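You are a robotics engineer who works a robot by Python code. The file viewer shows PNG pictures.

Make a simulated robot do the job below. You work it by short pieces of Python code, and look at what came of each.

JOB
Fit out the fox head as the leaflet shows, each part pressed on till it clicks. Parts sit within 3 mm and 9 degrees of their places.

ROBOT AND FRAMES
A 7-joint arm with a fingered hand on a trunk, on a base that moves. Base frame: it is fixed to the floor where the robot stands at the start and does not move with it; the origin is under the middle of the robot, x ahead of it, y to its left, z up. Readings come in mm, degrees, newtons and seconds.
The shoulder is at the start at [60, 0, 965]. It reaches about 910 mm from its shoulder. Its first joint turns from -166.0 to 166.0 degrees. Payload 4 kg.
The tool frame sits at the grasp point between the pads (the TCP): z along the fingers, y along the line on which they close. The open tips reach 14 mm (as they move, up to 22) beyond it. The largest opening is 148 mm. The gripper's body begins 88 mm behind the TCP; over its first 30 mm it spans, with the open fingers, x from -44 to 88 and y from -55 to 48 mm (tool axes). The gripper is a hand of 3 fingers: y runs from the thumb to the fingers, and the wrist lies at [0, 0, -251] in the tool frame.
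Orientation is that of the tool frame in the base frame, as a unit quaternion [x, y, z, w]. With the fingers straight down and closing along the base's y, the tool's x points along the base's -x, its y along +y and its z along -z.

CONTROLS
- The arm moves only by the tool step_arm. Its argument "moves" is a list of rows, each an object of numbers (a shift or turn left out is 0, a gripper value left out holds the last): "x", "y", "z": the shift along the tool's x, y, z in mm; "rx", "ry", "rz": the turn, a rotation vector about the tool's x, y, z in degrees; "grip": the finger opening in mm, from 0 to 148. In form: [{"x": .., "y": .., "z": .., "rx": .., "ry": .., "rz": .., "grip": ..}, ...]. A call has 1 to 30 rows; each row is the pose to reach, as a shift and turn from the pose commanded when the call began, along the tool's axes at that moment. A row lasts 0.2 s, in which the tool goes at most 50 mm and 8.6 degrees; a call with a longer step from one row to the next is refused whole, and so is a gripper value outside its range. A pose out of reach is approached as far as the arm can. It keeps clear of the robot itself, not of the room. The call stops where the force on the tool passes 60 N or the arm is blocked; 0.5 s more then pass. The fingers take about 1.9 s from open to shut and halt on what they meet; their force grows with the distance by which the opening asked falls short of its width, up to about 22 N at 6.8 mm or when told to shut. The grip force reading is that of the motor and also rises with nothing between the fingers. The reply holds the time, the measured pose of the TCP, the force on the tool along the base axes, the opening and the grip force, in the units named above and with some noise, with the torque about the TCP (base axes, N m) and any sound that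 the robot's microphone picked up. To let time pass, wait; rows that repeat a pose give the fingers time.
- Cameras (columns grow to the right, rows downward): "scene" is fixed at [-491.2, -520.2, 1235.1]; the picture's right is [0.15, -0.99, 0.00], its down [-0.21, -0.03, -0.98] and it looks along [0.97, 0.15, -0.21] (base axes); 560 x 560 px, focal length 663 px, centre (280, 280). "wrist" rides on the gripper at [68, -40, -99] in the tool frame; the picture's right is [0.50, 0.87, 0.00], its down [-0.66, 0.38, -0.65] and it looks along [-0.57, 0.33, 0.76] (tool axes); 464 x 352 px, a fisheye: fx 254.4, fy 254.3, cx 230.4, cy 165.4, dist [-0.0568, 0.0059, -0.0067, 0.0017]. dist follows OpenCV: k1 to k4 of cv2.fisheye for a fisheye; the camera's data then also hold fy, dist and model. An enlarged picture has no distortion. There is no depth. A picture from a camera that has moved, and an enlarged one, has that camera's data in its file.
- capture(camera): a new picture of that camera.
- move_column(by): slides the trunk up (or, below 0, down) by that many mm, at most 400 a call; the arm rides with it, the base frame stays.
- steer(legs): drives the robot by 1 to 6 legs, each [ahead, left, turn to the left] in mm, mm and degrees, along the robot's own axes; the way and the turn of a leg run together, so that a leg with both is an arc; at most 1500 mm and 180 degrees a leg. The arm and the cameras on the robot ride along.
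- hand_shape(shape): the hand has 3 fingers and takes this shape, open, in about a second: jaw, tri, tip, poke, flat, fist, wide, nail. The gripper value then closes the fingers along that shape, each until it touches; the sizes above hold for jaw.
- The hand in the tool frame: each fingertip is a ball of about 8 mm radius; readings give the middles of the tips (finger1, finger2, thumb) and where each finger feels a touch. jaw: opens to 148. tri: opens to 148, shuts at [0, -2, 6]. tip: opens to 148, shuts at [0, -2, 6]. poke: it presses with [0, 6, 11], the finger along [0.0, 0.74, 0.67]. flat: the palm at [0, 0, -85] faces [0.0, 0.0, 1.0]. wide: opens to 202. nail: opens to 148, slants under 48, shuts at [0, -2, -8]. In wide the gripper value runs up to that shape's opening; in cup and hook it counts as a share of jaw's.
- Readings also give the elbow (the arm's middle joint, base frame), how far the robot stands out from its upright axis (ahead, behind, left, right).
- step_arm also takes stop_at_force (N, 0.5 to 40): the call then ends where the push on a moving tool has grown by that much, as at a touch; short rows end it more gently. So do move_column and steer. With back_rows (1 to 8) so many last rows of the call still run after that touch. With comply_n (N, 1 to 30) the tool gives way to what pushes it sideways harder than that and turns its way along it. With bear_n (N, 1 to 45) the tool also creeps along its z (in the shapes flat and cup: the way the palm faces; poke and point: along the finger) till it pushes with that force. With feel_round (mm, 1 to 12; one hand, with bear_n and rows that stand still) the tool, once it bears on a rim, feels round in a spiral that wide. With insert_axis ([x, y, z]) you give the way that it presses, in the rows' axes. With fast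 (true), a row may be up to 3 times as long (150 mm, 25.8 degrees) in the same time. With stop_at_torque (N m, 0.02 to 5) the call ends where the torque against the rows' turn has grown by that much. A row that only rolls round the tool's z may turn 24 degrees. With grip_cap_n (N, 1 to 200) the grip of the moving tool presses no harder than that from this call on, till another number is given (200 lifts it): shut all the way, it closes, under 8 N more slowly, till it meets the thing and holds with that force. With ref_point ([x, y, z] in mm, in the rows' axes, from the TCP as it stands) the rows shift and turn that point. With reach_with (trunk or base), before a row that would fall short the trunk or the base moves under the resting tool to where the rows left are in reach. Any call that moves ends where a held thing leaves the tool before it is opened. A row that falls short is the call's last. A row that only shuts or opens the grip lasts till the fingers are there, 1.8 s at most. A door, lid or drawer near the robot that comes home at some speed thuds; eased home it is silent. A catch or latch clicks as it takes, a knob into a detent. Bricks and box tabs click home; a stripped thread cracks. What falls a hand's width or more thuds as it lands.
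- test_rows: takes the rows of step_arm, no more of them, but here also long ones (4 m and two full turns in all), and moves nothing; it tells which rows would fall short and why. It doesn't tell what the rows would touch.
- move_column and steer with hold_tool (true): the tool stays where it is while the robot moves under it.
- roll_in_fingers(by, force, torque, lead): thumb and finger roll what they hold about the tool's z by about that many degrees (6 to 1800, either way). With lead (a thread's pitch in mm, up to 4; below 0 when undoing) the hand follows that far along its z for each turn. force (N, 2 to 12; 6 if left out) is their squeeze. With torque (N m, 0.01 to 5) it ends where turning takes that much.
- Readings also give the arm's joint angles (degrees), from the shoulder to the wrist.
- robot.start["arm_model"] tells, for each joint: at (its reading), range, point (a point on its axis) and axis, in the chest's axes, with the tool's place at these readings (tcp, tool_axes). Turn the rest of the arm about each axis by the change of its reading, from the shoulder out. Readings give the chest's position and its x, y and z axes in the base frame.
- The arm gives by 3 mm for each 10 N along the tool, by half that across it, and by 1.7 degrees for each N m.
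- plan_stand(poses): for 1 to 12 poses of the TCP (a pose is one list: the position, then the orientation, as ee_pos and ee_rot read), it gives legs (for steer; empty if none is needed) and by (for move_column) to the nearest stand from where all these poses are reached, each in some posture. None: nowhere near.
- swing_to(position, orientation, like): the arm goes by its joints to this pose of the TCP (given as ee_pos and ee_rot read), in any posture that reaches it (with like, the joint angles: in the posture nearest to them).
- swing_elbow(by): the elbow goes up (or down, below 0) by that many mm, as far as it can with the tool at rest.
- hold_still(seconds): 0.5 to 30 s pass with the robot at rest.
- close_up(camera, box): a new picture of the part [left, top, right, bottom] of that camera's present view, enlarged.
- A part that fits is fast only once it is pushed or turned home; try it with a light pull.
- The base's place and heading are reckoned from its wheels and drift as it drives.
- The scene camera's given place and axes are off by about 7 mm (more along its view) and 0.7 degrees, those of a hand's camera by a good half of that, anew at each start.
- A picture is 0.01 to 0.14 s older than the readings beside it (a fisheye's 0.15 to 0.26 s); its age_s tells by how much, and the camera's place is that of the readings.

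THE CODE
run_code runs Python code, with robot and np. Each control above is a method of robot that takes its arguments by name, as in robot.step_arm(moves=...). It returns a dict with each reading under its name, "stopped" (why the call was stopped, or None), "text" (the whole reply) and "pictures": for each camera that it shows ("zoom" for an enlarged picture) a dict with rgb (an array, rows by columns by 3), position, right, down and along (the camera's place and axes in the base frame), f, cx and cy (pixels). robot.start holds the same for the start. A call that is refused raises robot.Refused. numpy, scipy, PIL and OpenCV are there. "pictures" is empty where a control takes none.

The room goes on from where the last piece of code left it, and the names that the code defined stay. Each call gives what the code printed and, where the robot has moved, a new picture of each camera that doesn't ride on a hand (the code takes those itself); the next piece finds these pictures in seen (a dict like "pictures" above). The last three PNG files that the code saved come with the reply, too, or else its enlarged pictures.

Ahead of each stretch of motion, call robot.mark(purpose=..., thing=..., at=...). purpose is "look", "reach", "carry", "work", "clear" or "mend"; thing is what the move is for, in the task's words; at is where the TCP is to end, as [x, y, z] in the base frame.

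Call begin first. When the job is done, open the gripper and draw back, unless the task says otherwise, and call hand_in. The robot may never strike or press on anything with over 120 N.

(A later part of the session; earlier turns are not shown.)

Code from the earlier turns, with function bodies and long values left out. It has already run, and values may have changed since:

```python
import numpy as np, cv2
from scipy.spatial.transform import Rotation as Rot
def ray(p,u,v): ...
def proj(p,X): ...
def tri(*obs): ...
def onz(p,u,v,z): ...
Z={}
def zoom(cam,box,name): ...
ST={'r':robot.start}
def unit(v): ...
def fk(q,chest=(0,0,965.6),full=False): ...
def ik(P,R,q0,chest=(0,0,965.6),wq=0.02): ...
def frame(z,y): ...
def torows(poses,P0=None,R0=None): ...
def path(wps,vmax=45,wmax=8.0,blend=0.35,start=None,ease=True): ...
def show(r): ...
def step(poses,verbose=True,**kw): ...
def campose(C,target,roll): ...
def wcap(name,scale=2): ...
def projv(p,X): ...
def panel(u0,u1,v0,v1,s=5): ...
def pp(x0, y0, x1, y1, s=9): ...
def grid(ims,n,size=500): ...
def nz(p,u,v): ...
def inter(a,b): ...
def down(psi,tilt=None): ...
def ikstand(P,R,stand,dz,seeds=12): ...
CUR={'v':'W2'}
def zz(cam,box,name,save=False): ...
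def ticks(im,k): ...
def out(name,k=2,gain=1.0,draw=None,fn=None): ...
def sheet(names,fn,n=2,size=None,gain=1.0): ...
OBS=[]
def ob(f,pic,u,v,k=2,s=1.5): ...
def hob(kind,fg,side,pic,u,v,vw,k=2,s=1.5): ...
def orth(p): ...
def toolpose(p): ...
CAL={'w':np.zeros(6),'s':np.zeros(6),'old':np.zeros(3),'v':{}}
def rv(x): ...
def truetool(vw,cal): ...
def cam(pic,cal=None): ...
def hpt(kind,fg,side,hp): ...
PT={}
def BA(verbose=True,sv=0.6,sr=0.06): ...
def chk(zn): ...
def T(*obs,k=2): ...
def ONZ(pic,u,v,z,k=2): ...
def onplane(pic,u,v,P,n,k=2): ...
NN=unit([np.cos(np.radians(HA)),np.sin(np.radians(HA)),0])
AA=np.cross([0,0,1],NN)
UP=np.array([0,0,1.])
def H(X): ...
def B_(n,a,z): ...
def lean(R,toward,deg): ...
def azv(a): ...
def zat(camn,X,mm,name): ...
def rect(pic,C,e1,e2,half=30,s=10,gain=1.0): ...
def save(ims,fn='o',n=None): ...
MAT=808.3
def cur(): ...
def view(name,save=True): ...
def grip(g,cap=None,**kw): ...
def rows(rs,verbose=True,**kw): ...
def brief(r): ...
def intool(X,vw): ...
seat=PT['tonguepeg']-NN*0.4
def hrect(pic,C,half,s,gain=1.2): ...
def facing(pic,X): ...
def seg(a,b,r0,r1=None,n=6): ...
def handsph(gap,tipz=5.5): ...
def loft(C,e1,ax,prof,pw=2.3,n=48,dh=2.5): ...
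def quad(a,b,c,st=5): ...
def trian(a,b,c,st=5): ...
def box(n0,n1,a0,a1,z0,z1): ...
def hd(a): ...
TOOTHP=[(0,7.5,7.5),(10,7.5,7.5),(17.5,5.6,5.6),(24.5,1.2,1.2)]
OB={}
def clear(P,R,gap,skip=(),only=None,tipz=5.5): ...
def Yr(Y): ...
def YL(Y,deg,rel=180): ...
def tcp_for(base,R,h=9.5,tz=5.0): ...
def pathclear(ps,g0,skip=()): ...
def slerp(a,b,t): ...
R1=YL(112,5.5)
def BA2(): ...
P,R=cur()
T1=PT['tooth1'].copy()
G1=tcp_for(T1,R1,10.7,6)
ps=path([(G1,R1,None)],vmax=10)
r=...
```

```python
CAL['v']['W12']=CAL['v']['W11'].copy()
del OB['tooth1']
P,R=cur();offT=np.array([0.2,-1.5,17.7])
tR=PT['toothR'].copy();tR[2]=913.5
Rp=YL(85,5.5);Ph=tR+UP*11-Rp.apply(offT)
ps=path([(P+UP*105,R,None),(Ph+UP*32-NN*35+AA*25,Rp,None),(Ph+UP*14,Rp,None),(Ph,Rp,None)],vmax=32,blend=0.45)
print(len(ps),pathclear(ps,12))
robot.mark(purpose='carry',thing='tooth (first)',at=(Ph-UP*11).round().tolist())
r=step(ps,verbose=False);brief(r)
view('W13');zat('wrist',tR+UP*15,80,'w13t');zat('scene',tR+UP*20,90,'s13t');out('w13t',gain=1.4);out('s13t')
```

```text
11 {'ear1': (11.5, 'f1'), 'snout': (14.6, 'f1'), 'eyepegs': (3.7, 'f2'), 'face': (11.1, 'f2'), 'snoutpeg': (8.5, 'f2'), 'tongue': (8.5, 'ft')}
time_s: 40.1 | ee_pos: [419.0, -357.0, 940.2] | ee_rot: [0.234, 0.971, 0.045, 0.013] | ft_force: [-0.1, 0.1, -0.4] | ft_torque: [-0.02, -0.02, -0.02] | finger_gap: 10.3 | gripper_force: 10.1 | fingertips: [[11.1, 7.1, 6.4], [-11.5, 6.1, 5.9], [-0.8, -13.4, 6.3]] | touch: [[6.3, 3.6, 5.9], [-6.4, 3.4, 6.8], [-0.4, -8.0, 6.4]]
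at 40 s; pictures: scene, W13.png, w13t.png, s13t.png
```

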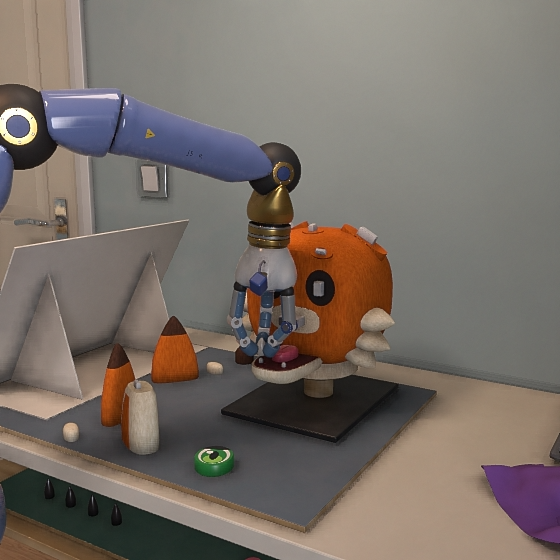

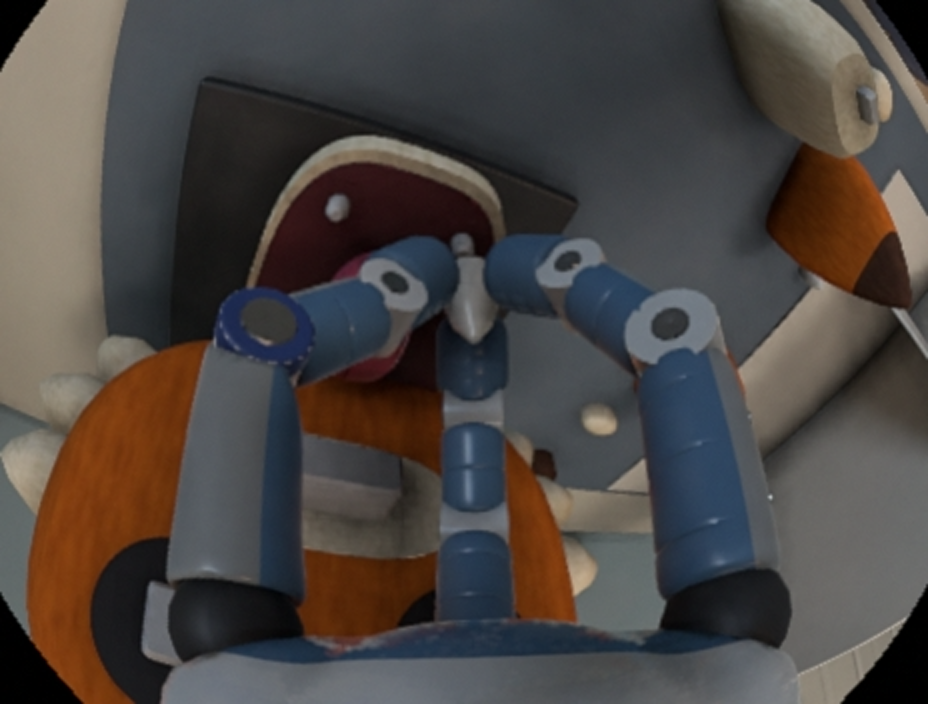

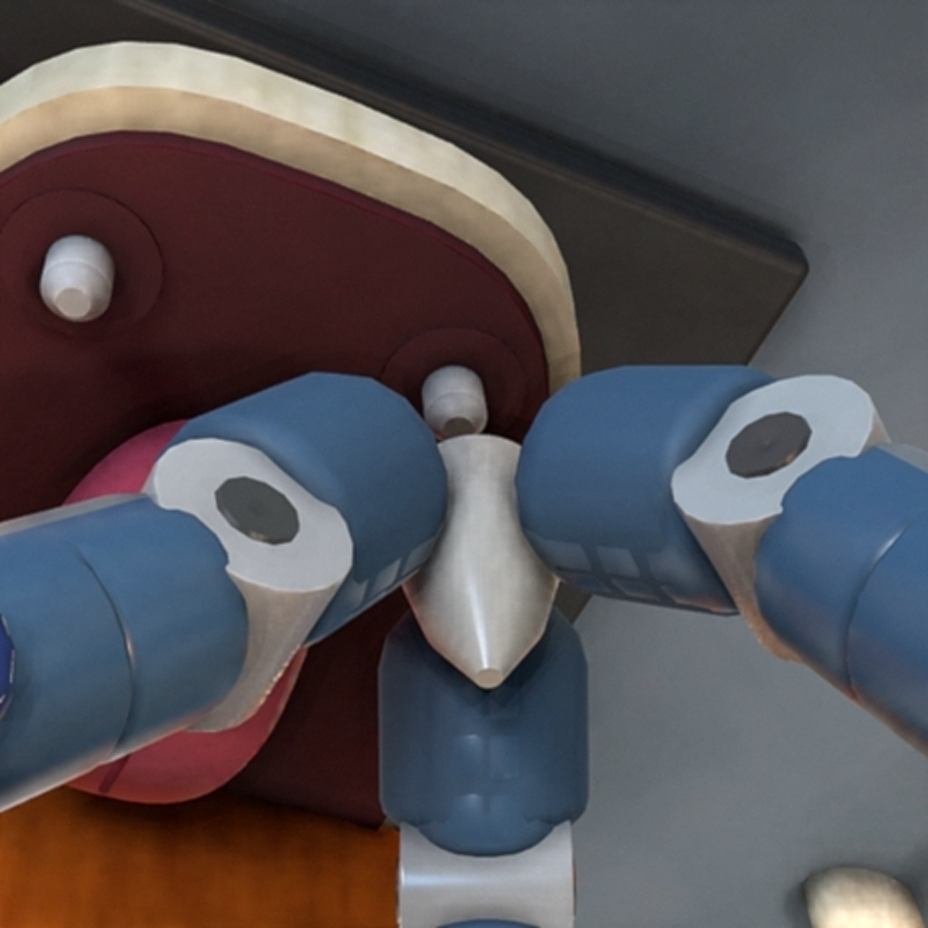

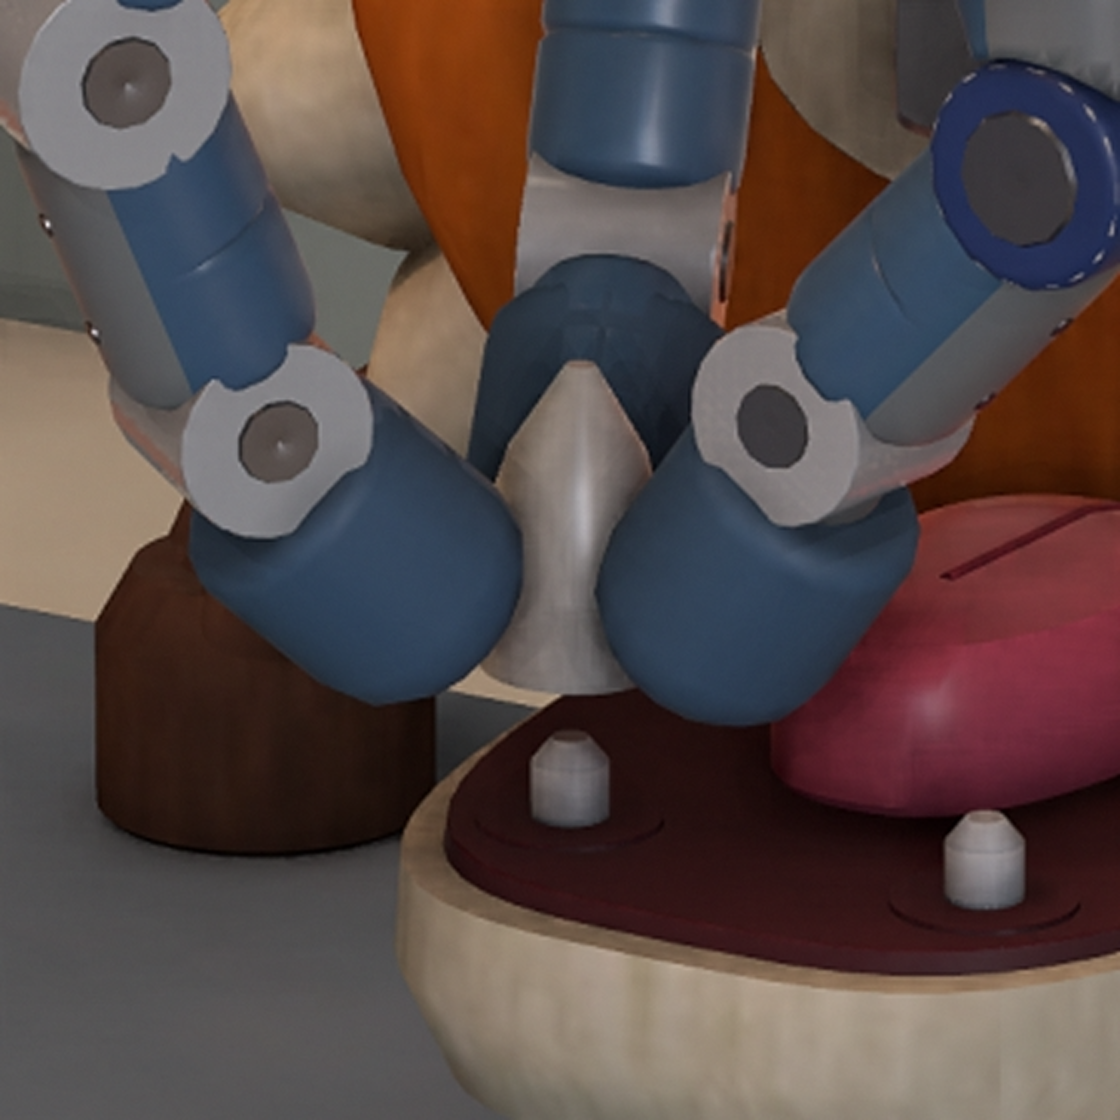

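```python
ob('toothR','w13t',458,428);ob('toothL','w13t',73,303);ob('plateR','w13t',805,263,2,3);ob('toothR','s13t',570,735);ob('toothL','s13t',984,815)
ob('13tip','w13t',488,678);ob('13tip','s13t',580,364);ob('13a','w13t',769,445);ob('13a','s13t',279,441);ob('13b','w13t',257,510);ob('13b','s13t',772,426)
BA2()
print(H(PT['13tip']),H(PT['toothR']),intool(PT['13tip'],'W13'))
X,e=T(('w13t',478,435),('s13t',574,694));print('base near edge',H(X),e)
c=cam('w13t')['position']-X;c[2]=0;print('base centre',H(X-unit(c)*7.5))
```

```text
w [2.33, -3.93, -2.3, -0.4, -0.21, 0.54] s [-1.84, 5.07, -5.41, -0.13, -0.47, -0.54] W13 [0.91, -0.54, -0.91, 0.06, 0.08, 0.14]
[ 523.6 -170.9  949.4] [ 518.8 -172.9  920.3] [-1.6  1.1 -8.2]
base near edge [ 516.7 -173.4  924.5] [1.0, 1.0]
base centre [ 523.  -169.3  924.5]
at 40 s; pictures: none, as the robot has not moved
```

```python
def press(ax_world,n=12,feel=3,k=8,**kw):
    P,R=cur();ax=R.inv().apply(unit(ax_world))
    if feel:kw['feel_round']=feel
    return rows([{}]*k,bear_n=n,insert_axis=[round(float(x),4) for x in ax],**kw)
P,R=cur()
robot.mark(purpose='work',thing='tooth (first)',at=(P-NN*4.4-AA*2.7-UP*11).round().tolist())
r=step([(P-NN*4.4-AA*2.7-UP*2,R,None)],verbose=False)
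r=press(-UP,12,3)
view('W14',False);zat('wrist',tR+UP*12,80,'w14t');zat('scene',tR+UP*15,90,'s14t');save([Z['w14t']['rgb'],Z['s14t']['rgb']])
```

```text
time_s: 49.8 | ee_pos: [414.4, -357.9, 929.0] | ee_rot: [0.234, 0.971, 0.039, 0.019] | ft_force: [0.0, -1.7, 4.2] | mean force: [-0.19, -0.22, 5.05] | ft_torque: [-0.01, -0.01, -0.01] | finger_gap: 11.3 | gripper_force: 10.2 | fingertips: [[9.8, 6.2, 6.2], [-12.1, 5.0, 6.0], [0.4, -12.7, 4.8]] | touch: [[6.8, 2.5, 6.2], [-7.0, 3.8, 6.8], [-1.4, -7.5, 6.1]] | the tool went since the first touch: [2.4, 0.1, -6.1] | heard: snap | stopped in row 8: it sank and bears again, or is held from two sides; the commanded pose is now the measured one
at 50 s; pictures: scene, o.png
```

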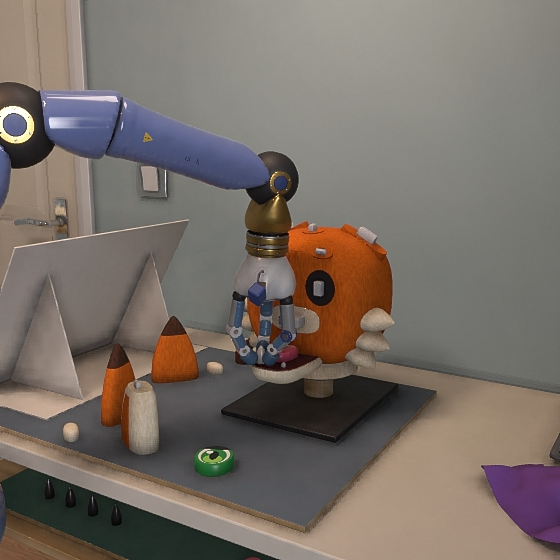

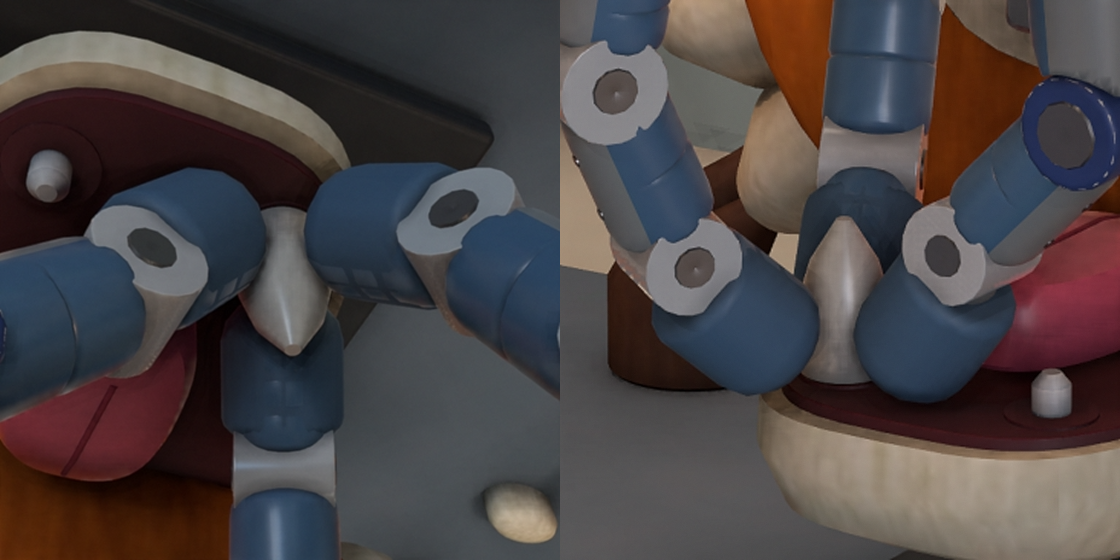

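```python
def pull(ax_world,d=3.5):
    P,R=cur();v=R.inv().apply(unit(ax_world));f=lambda t:dict(zip('xyz',[round(float(x*t),2) for x in v]))
    return rows([f(d/2),f(d),f(d),f(d)])
r=pull(UP,3.5)
OB['toothRm']=loft(tR,NN,UP,TOOTHP,2)
P,R=cur();T2=ONZ('w3teeth',351,176,834,1);T2[2]=809.2;print(H(T2))
R2=YL(27,5.5);G2=tcp_for(T2,R2,10.7,6)
def plan2(P,R):
    return path([(P+UP*30-NN*4,R,24),(P+UP*48-NN*45+AA*50,slerp(R,R2,.15),30),(G2+UP*150-AA*15,slerp(R,R2,.5),30),(G2+UP*75,slerp(R,R2,.9),30),(G2+UP*28,R2,30)],vmax=38,blend=0.45,start=(P,R))
ps=plan2(P,R);print(len(ps),pathclear(ps,24),robot.test_rows(moves=torows(ps))['text'])
```

```text
time_s: 50.6 | ee_pos: [415.9, -357.7, 929.8] | ee_rot: [0.234, 0.971, 0.04, 0.018] | ft_force: [0.4, -0.3, -3.3] | mean force: [0.18, 0.49, -3.97] | ft_torque: [-0.01, 0.0, -0.01] | finger_gap: 11.1 | gripper_force: 9.6 | fingertips: [[10.9, 6.4, 6.4], [-12.1, 5.0, 6.0], [0.4, -12.7, 4.8]] | touch: [[5.8, 2.9, 5.9], [-6.7, 3.7, 6.4], [-1.3, -7.4, 5.3]]
[492.3 102.9 809.2]
14 {'tongue': (7.6, 'ft'), 'face': (9.7, 'f2'), 'snoutpeg': (8.6, 'f2'), 'eyepegs': (4.8, 'f2'), 'toothRm': (5.8, 'f2'), 'ear1': (17.1, 'ft'), 'leaflet': (20.6, 'f1'), 'tooth2': (17.2, 'ft')} every row is in reach
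fingertips at the last pose, as now bent (base frame): [[499.0, -79.0, 850.0], [500.0, -102.0, 850.0], [481.0, -92.0, 849.0]]
at 51 s; pictures: scene
```

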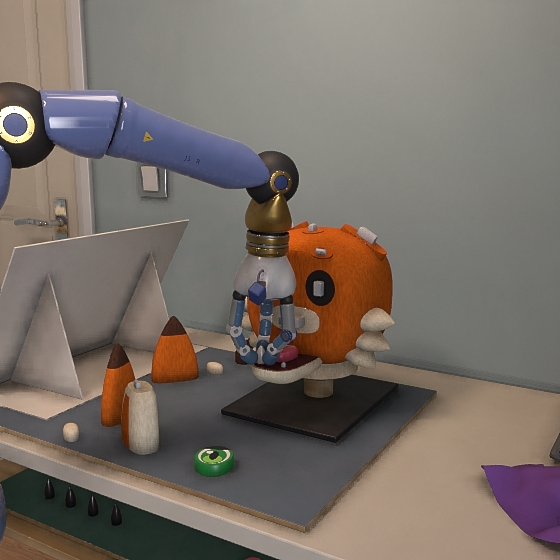

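```python
robot.mark(purpose='clear',thing='tooth (first)',at=(P+UP*2).round().tolist())
r=rows([dict(grip=24)],False)
robot.mark(purpose='reach',thing='tooth (second)',at=G2.round().tolist())
P,R=cur()
r=step(plan2(P,R),verbose=False);brief(r)
view('W15');zat('wrist',T2+UP*12,60,'w15t');zat('scene',T2+UP*55,130,'s15t');zat('scene',seat+UP*5,100,'sJaw2');
out('w15t',gain=1.5);save([Z['s15t']['rgb'],Z['sJaw2']['rgb']])
```

```text
time_s: 55.0 | ee_pos: [494.2, -90.1, 853.1] | ee_rot: [0.675, 0.737, 0.034, 0.031] | ft_force: [0.0, 0.6, 0.1] | ft_torque: [0.02, -0.03, -0.03] | finger_gap: 30.3 | gripper_force: 0.1 | fingertips: [[19.7, 11.1, 6.0], [-20.9, 10.6, 5.8], [0.1, -23.3, 5.7]]
at 55 s; pictures: scene, W15.png, w15t.png, o.png
```

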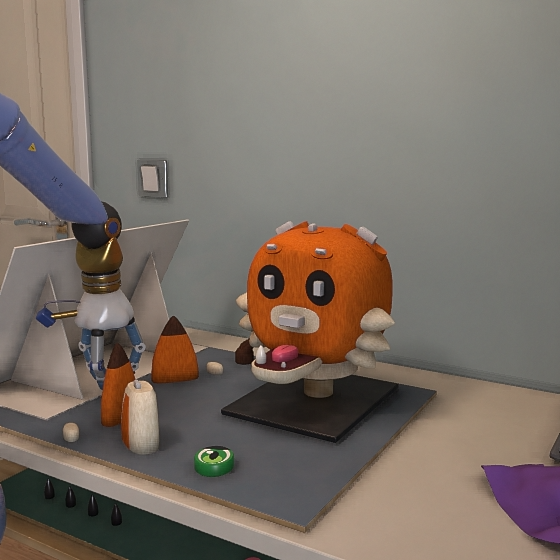

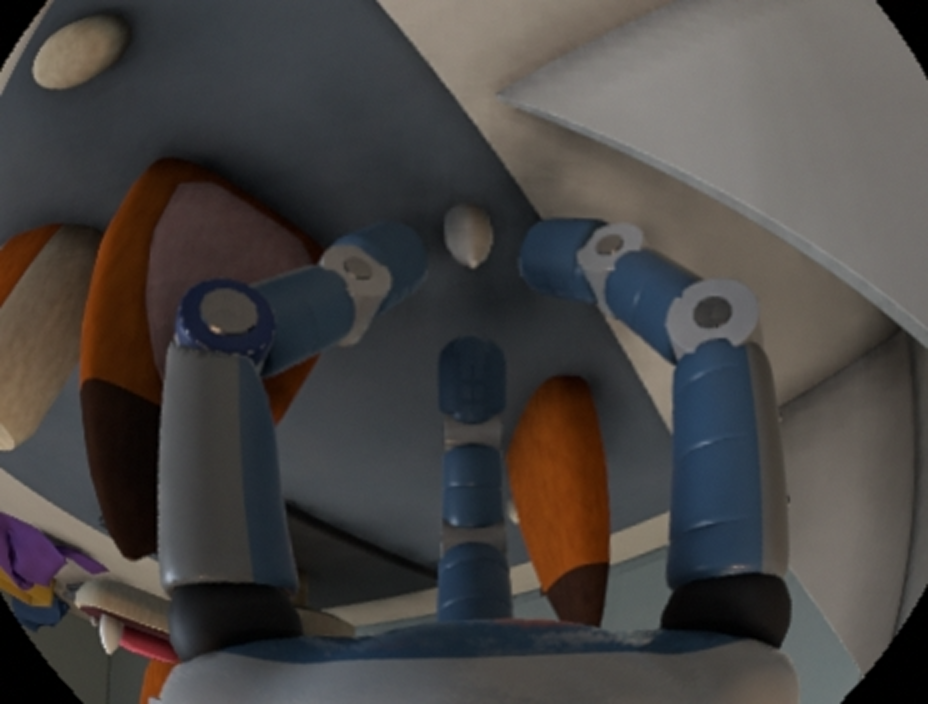

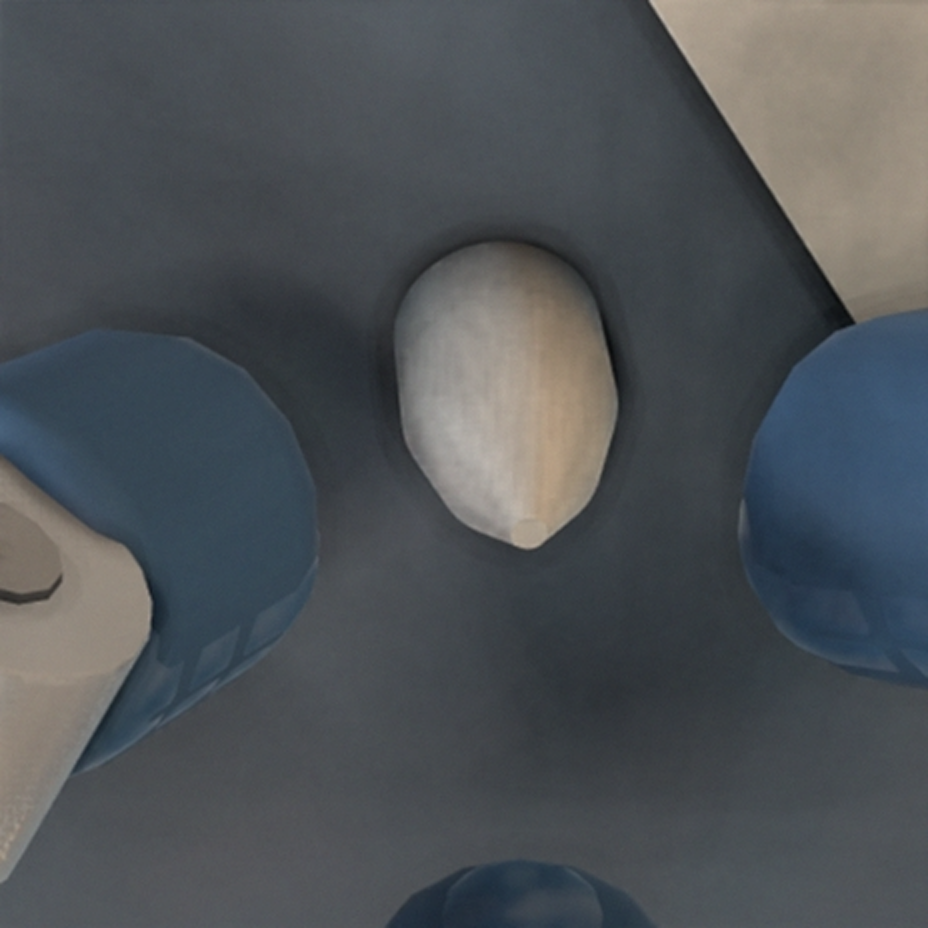

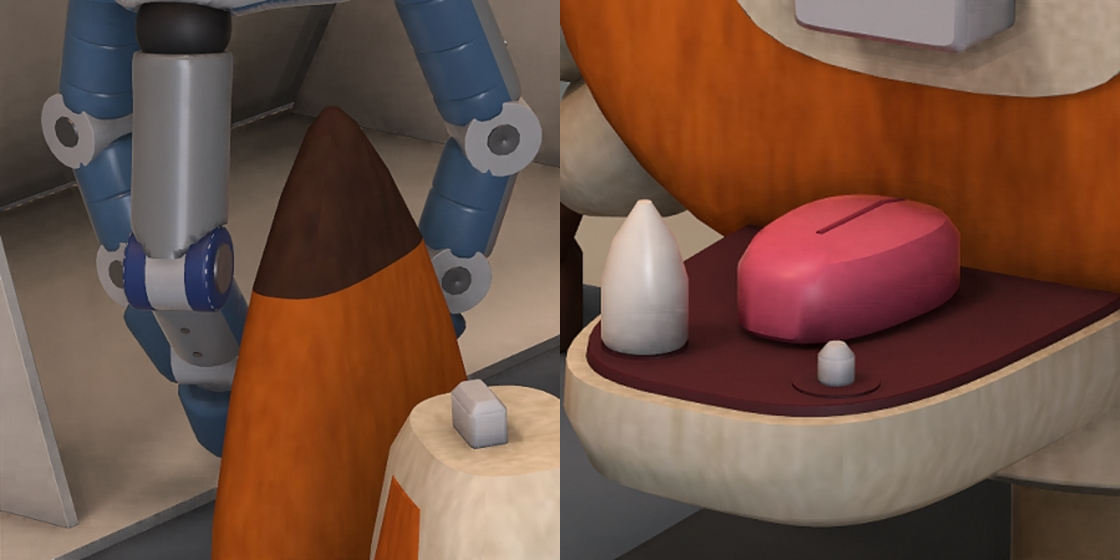

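```python
zz('wrist',[25,70,235,280],'w15ear1');zz('wrist',[220,180,360,320],'w15ear2');zz('wrist',[5,0,75,70],'w15brow')
P,R=cur();print(P,r['ee_pos'])
T2=ONZ('w15t',529,532,834.0);T2[2]=809.2;print(H(T2),intool(T2,'W15'))
save([rect('w15t',T2+UP*z,-AA,NN,15,14,1.8) for z in (0,10,24.8)])
G2=tcp_for(T2,R2,10.7,6)
print(clear(G2,R2,30,skip=['tooth2']))
r=step(path([(G2,R2,None)],vmax=10),verbose=False);brief(r)
if r['ft_force'][2]<3:
    r=rows([dict(grip=0)],grip_cap_n=10)
view('W16',False);zat('wrist',T2+UP*12,70,'w16t');out('w16t',1,1.5)
```

```text
[492.9 -87.2 853.3] [494.2, -90.1, 853.1]
[489.3 108.2 809.2] [ 2.5 -2.7 44. ]
{'ear1': (19.6, 'ft'), 'leaflet': (16.9, 'body')}
time_s: 56.1 | ee_pos: [493.7, -87.0, 825.9] | ee_rot: [0.675, 0.736, 0.037, 0.034] | ft_force: [-0.9, 0.0, 0.6] | ft_torque: [0.01, -0.02, 0.0] | finger_gap: 30.6 | gripper_force: 0.1 | fingertips: [[19.7, 11.1, 6.0], [-20.9, 10.6, 5.8], [0.1, -23.3, 5.7]]
time_s: 57.6 | ee_pos: [493.5, -87.1, 826.1] | ee_rot: [0.675, 0.736, 0.037, 0.034] | ft_force: [-0.9, 0.7, -0.3] | mean force: [0.07, 0.02, 0.28] | ft_torque: [0.02, -0.01, 0.01] | finger_gap: 11.7 | gripper_force: 9.9 | fingertips: [[9.4, 6.0, 5.1], [-11.7, 7.0, 5.5], [0.3, -12.5, 4.2]] | touch: [[4.0, 2.9, 6.4], [-6.9, 4.0, 6.4], [-0.9, -7.8, 5.8]]
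at 58 s; pictures: scene, o.png, w16t.png
```

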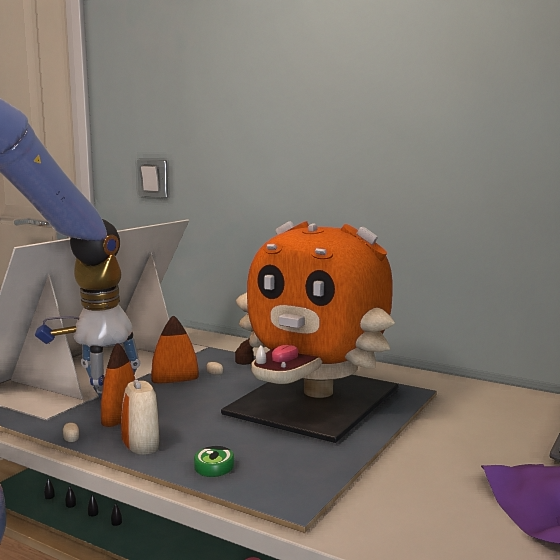

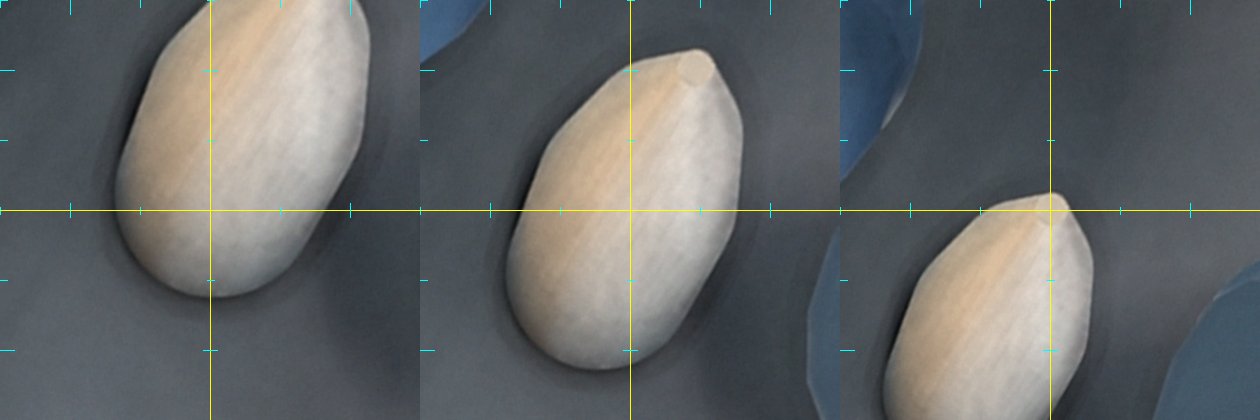

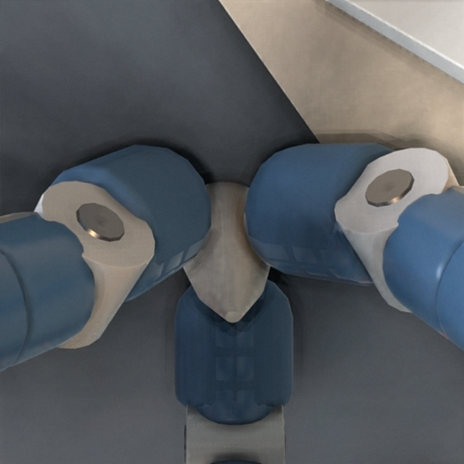

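```python
del OB['tooth2']
P,R=cur();offT=np.array([-1.2,-1.2,17.3])
tL=PT['toothL'].copy();tL[2]=913.5
Rp=YL(50,5.5);Ph=tL+UP*10.5-Rp.apply(offT)-NN*1.5-AA*1.0
ps=path([(P+UP*70,slerp(R,Rp,.3),None),(P+UP*150-AA*15,Rp,None),(Ph+UP*42-NN*45+AA*5,Rp,None),(Ph+UP*14-NN*10-AA*4,Rp,None),(Ph,Rp,None)],vmax=38,blend=0.45)
pc=pathclear(ps,11);print(len(ps),pc)
if min(v[0] for v in pc.values())>1.5:
    robot.mark(purpose='carry',thing='tooth (second)',at=(Ph-UP*10.5).round().tolist())
    r=step(ps,verbose=False);brief(r)
    view('W17');zat('wrist',tL+UP*15,90,'w17t');zat('scene',tL+UP*25,110,'s17t');out('w17t',gain=1.4);out('s17t')
```

```text
15 {'ear1': (19.9, 'ft'), 'leaflet': (17.8, 'f1'), 'snoutpeg': (3.5, 'f2'), 'eyepegs': (9.4, 'f2'), 'tongue': (8.6, 'f2'), 'face': (12.7, 'f2'), 'toothRm': (10.1, 'f1')}
time_s: 61.0 | ee_pos: [397.3, -394.2, 936.6] | ee_rot: [0.517, 0.854, 0.042, 0.023] | ft_force: [0.8, -0.1, -0.2] | ft_torque: [-0.01, 0.01, 0.0] | finger_gap: 11.7 | gripper_force: 9.9 | fingertips: [[9.0, 4.4, 5.4], [-11.7, 7.0, 5.5], [0.2, -12.5, 4.8]] | touch: [[4.4, 3.8, 5.8], [-7.1, 4.9, 6.3], [-1.7, -7.3, 6.1]]
at 61 s; pictures: scene, W17.png, w17t.png, s17t.png
```

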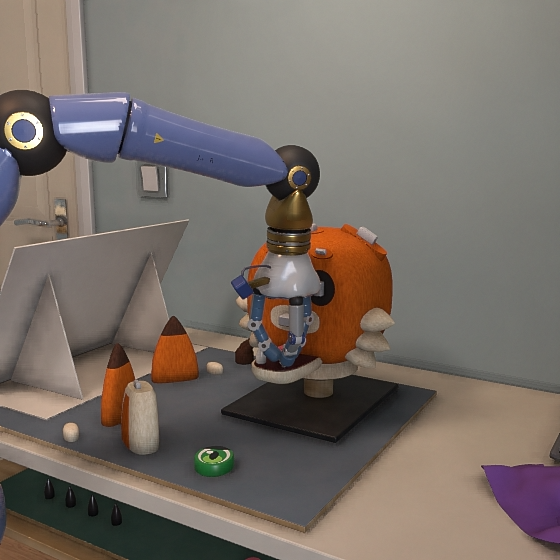

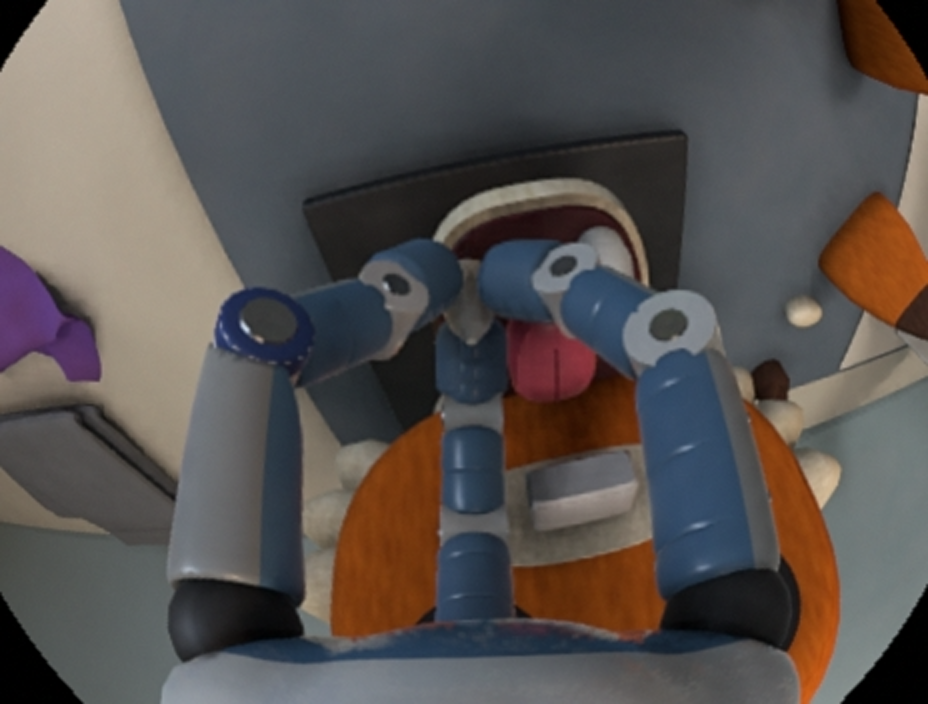

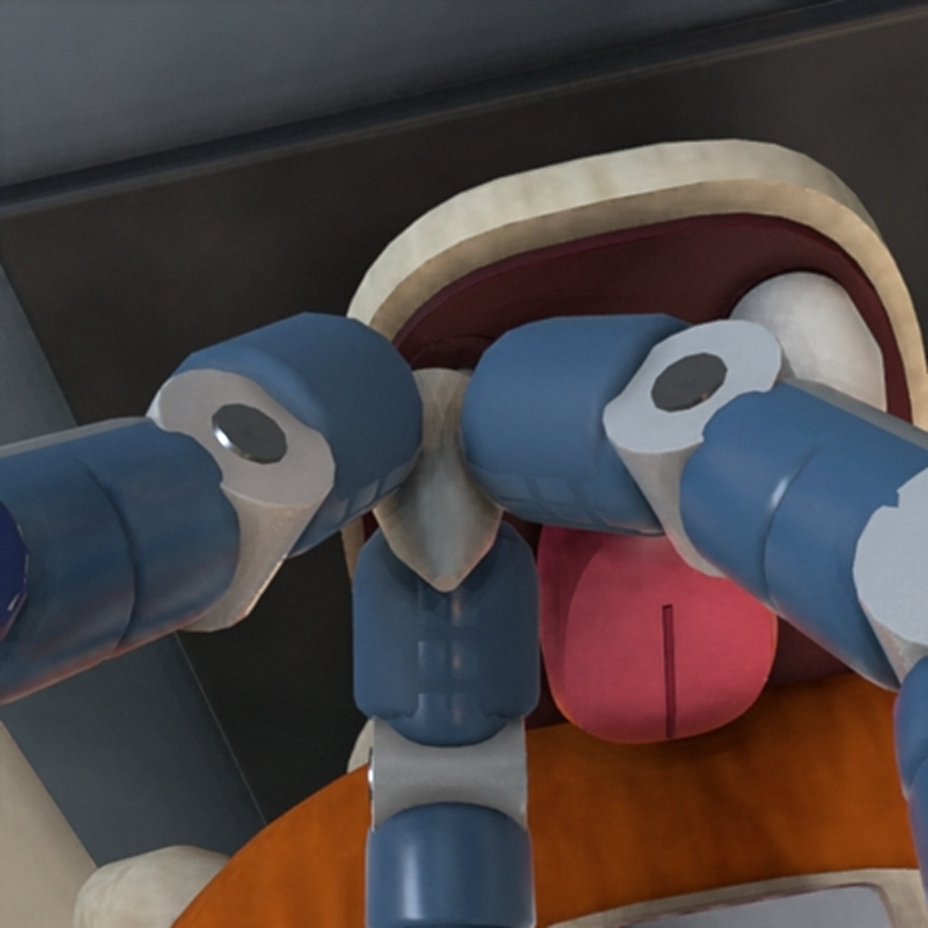

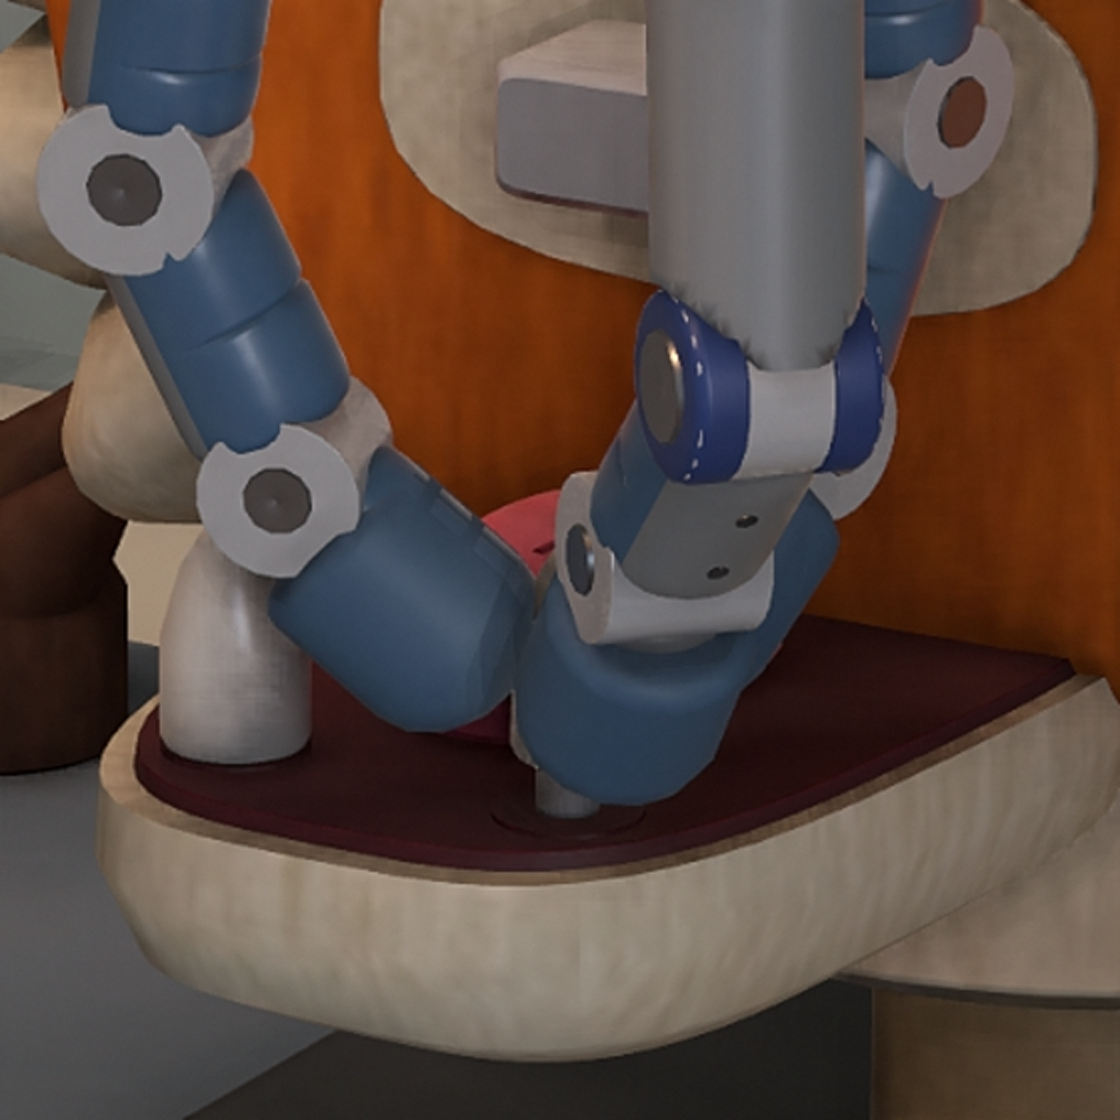

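```python
zat('wrist',PT['snoutpeg'],55,'w17s');zat('wrist',PT['plateR'],60,'w17p');zz('wrist',[125,75,185,135],'w17q')
sheet(['w17s','w17p','w17q'],'sh',3,gain=1.5)
```

```text
at 61 s; pictures: sh.png
```

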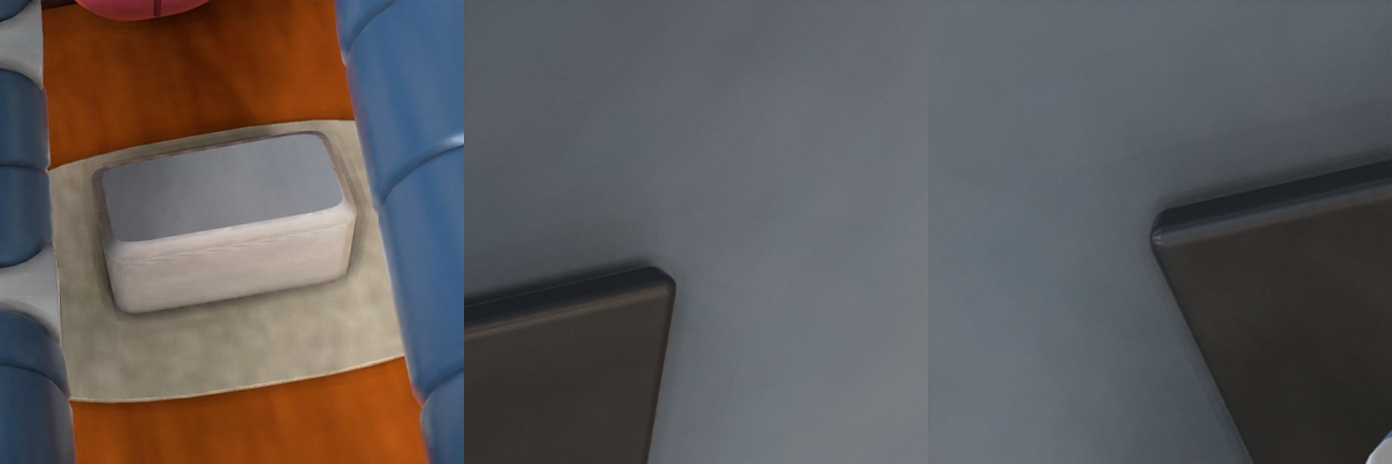

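```python
ob('snoutpeg','w17s',217.9,187.7,1,2);ob('plateR','w17p',208,286,1,3);ob('plateL','w17q',228,238,1,3);ob('plateL','s5t',1000,432,2,2);ob('plateL','w4plate',119,65,1,2)
ob('grooveF','w17t',668,606);ob('grooveF','sTongue',258.5,232.5,1);ob('grooveF','s13t',945,577)
ob('17a','w17t',689,382);ob('17a','s17t',276,500);ob('17b','w17t',250,433);ob('17b','s17t',581,560)
BA2()
P,Rt=truetool('W17',CAL);print(H(P),H(PT['toothL']),H(PT['grooveF']))
for tz in (-7,-7.5,-8.5):
    X=onplane('w17t',446,583,P+Rt@[0,0,tz],Rt[:,2]);print(H(X),intool(X,'W17'))
X=ONZ('w17t',443,369,P[2]-17.3);c=cam('w17t')['position']-X;c[2]=0;Xc=X-unit(c)*7.5;print(H(Xc),proj(cam('s17t'),Xc)*2)
```

```text
w [2.28, -3.92, -2.31, -0.4, -0.23, 0.51] s [-0.67, 3.97, -5.13, -0.08, -0.42, -0.46] W17 [-2.85, -1.0, 2.49, 0.03, -0.01, 0.03]
  resid plateR w17p [-0.7 -8.5]
[ 512.4 -214.   940.3] [ 519.6 -210.2  919.9] [ 546.2 -191.   928.7]
[ 515.7 -215.4  947.4] [-3.4  1.7 -7. ]
[ 515.2 -215.4  947.9] [-3.   1.5 -7.5]
[ 514.2 -215.3  948.9] [-2.2  1.  -8.5]
[ 515.9 -212.1  923. ] [566.9 727. ]
at 61 s; pictures: none, as the robot has not moved
```

```python
OBS[:]=[o for o in OBS if o[0] not in('plateR','plateL','matc')]
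BA2()
P,Rt=truetool('W17',CAL);print(H(P),H(PT['toothL']),H(PT['grooveF']))
for tz in (-7,-8.5):
    X=onplane('w17t',446,583,P+Rt@[0,0,tz],Rt[:,2]);print(H(X),intool(X,'W17'))
for dz in(16,17.3):
    X=ONZ('w17t',443,369,P[2]-dz);c=cam('w17t')['position']-X;c[2]=0;Xc=X-unit(c)*7.3;print(H(Xc),proj(cam('s17t'),Xc)*2)
print(proj(cam('s17t'),PT['toothL'])*2,proj(cam('w17t'),PT['toothL'])*2)
```

```text
w [2.38, -4.06, -2.26, -0.49, -0.22, 0.58] s [-0.72, 3.61, -5.02, -0.1, -0.42, -0.44] W17 [-0.56, -0.92, 1.34, 0.07, -0.21, -0.38]
[ 514.5 -213.1  939.2] [ 519.6 -210.2  919.9] [ 547.5 -190.3  928.3]
[ 517.7 -214.5  946.3] [-3.3  1.6 -7. ]
[ 516.2 -214.4  947.7] [-2.2  0.9 -8.5]
[ 516.8 -211.1  923.2] [562.9 721.6]
[ 517.8 -211.2  921.9] [568.1 731.7]
[569. 744.] [462.3 422. ]
at 61 s; pictures: none, as the robot has not moved
```

```python
P,R=cur()
robot.mark(purpose='work',thing='tooth (second)',at=(P+NN*2.5+AA*3.5-UP*8).round().tolist())
r=step([(P+NN*2.5+AA*3.5,R,None)],verbose=False);brief(r)
r=press(-UP,12,3)
CMD={'P':np.array(r['ee_pos'],float),'R':Rot.from_quat(r['ee_rot'])}
view('W18',False);zat('wrist',tL+UP*12,80,'w18t');zat('scene',tL+UP*15,90,'s18t');save([Z['w18t']['rgb'],Z['s18t']['rgb']])
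```

```text
time_s: 61.5 | ee_pos: [400.7, -390.9, 938.7] | ee_rot: [0.517, 0.855, 0.041, 0.023] | ft_force: [-0.1, 0.2, 0.6] | ft_torque: [-0.01, 0.01, 0.01] | finger_gap: 11.7 | gripper_force: 9.7 | fingertips: [[9.0, 4.4, 5.4], [-11.7, 7.0, 5.5], [0.2, -12.5, 4.8]] | touch: [[3.6, 4.3, 6.5], [-7.5, 3.8, 5.9], [-2.0, -6.7, 6.6]]
time_s: 63.8 | ee_pos: [400.2, -390.4, 931.0] | ee_rot: [0.517, 0.854, 0.039, 0.026] | ft_force: [-1.8, 2.6, 2.9] | mean force: [-1.28, -0.25, 4.8] | ft_torque: [-0.01, 0.03, -0.01] | finger_gap: 12.3 | gripper_force: 9.5 | fingertips: [[9.0, 4.4, 5.4], [-11.7, 7.0, 5.5], [0.2, -12.5, 4.8]] | touch: [[4.2, 4.2, 6.1], [-8.1, 4.2, 6.1], [-0.7, -6.8, 5.9]] | the tool went since the first touch: [-0.9, -0.1, -0.9] | heard: snap | stopped in row 8: it sank and bears again, or is held from two sides; the commanded pose is now the measured one
at 64 s; pictures: scene, o.png
```

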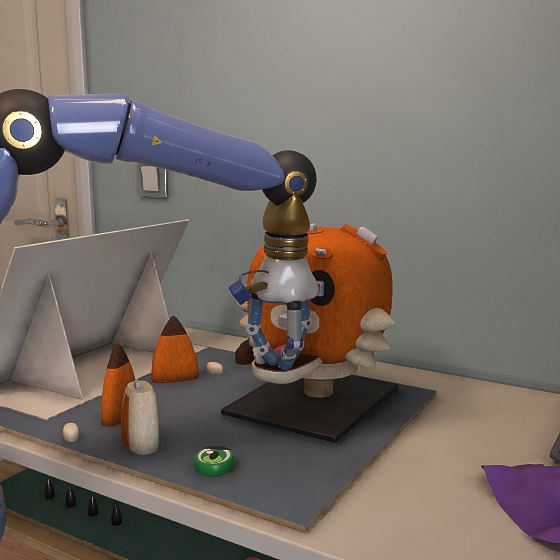

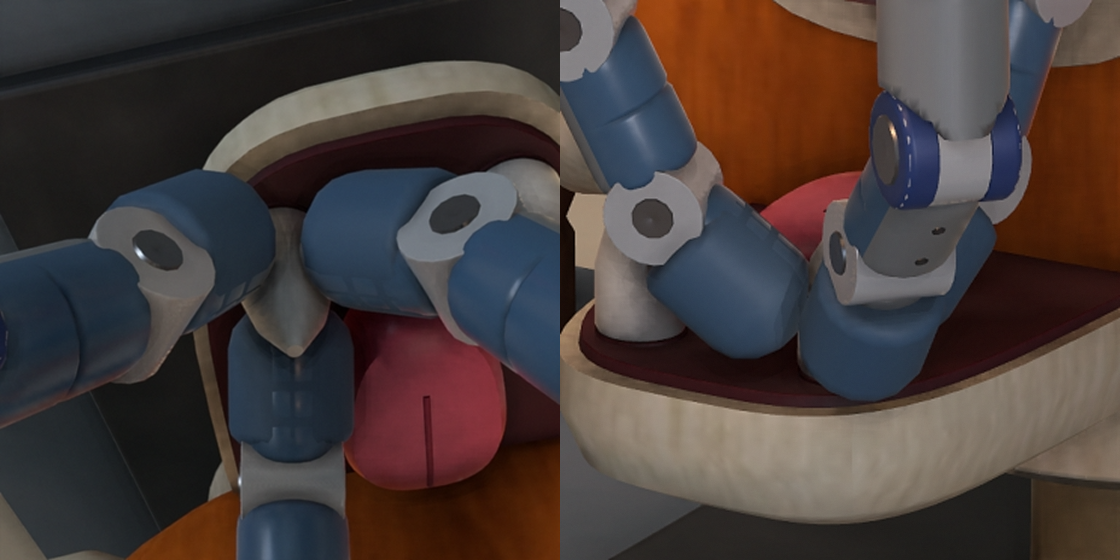

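```python
EOFF=np.array([-0.4,2.2,0.0])   # picture frame minus reading frame
def send(rs,verbose=True,**kw):
    r=robot.step_arm(moves=rs,**kw);ST['r']=r
    if r['stopped'] or 'commanded pose is now' in r['text'] or 'bear_n' in kw:
        CMD['P']=np.array(r['ee_pos'],float);CMD['R']=Rot.from_quat(r['ee_rot']);CMD['exact']='commanded pose is now' in r['text']
    else:
        l=rs[-1];CMD['P']=CMD['P']+CMD['R'].apply([l.get(k,0) for k in 'xyz']);CMD['R']=CMD['R']*Rot.from_rotvec(np.radians([l.get(k,0) for k in('rx','ry','rz')]))
    if verbose:
        brief(r);print('   reading-cmd',np.array(r['ee_pos'])-CMD['P'],np.degrees((Rot.from_quat(r['ee_rot'])*CMD['R'].inv()).as_rotvec()),'q',r['joint angles'])
    return r
rows=send
def cmd():return CMD['P']+EOFF,CMD['R']
def go(ps,start=None,**kw):
    """absolute poses, from the commanded pose"""
    return send(torows(ps,*cmd()),**kw)
def plan(wps,**kw):return path(wps,start=cmd(),**kw)
def test(ps):
    t=robot.test_rows(moves=torows(ps,*cmd()));print(len(ps),t['text'].split('\nfingertips')[0])
def shift(d,rot=None,n=1,**kw):
    P,R=cmd();R2=R if rot is None else rot*R
    return go([(P+np.array(d)*(i+1)/n,slerp(R,R2,(i+1)/n),None) for i in range(n)],**kw)
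r=pull(UP,3.5)
OB['toothLm']=loft(tL,NN,UP,TOOTHP,2)
MAT=809.0
print(H(PT['nosepeg']))
SC=B_(395,-47,MAT);es=hd(65);fs=np.cross(UP,es)
save([rect(p_,SC+UP*83.5,es,fs,45,5,1.2) for p_ in('w3snout','w4snout','w11sn','sEar1')]+[rect(p_,SC,es,fs,45,5,1.2) for p_ in('w3snout','w4snout','w11sn','sEar1')]+[rect(p_,SC,es,fs,45,5,1.2) for p_ in('a','W13','W15','W11')],n=4)
```

```text
time_s: 64.7 | ee_pos: [399.9, -391.4, 931.2] | ee_rot: [0.517, 0.854, 0.04, 0.025] | ft_force: [0.0, -0.5, -2.1] | mean force: [-0.6, -0.01, -1.32] | ft_torque: [0.05, -0.04, 0.0] | finger_gap: 11.7 | gripper_force: 9.9 | fingertips: [[8.3, 5.9, 4.9], [-11.7, 7.0, 5.5], [0.2, -12.5, 4.8]] | touch: [[4.4, 3.8, 6.0], [-8.1, 3.5, 5.7], [-2.1, -6.7, 6.1]]
   reading-cmd [-0.3 -1.  -3.3] [0.2 0.  0. ] q [34.8, 30.1, -6.0, 76.6, 8.7, 73.6, -93.2]
[393.5 -47.  899.5]
at 65 s; pictures: scene, o.png
```

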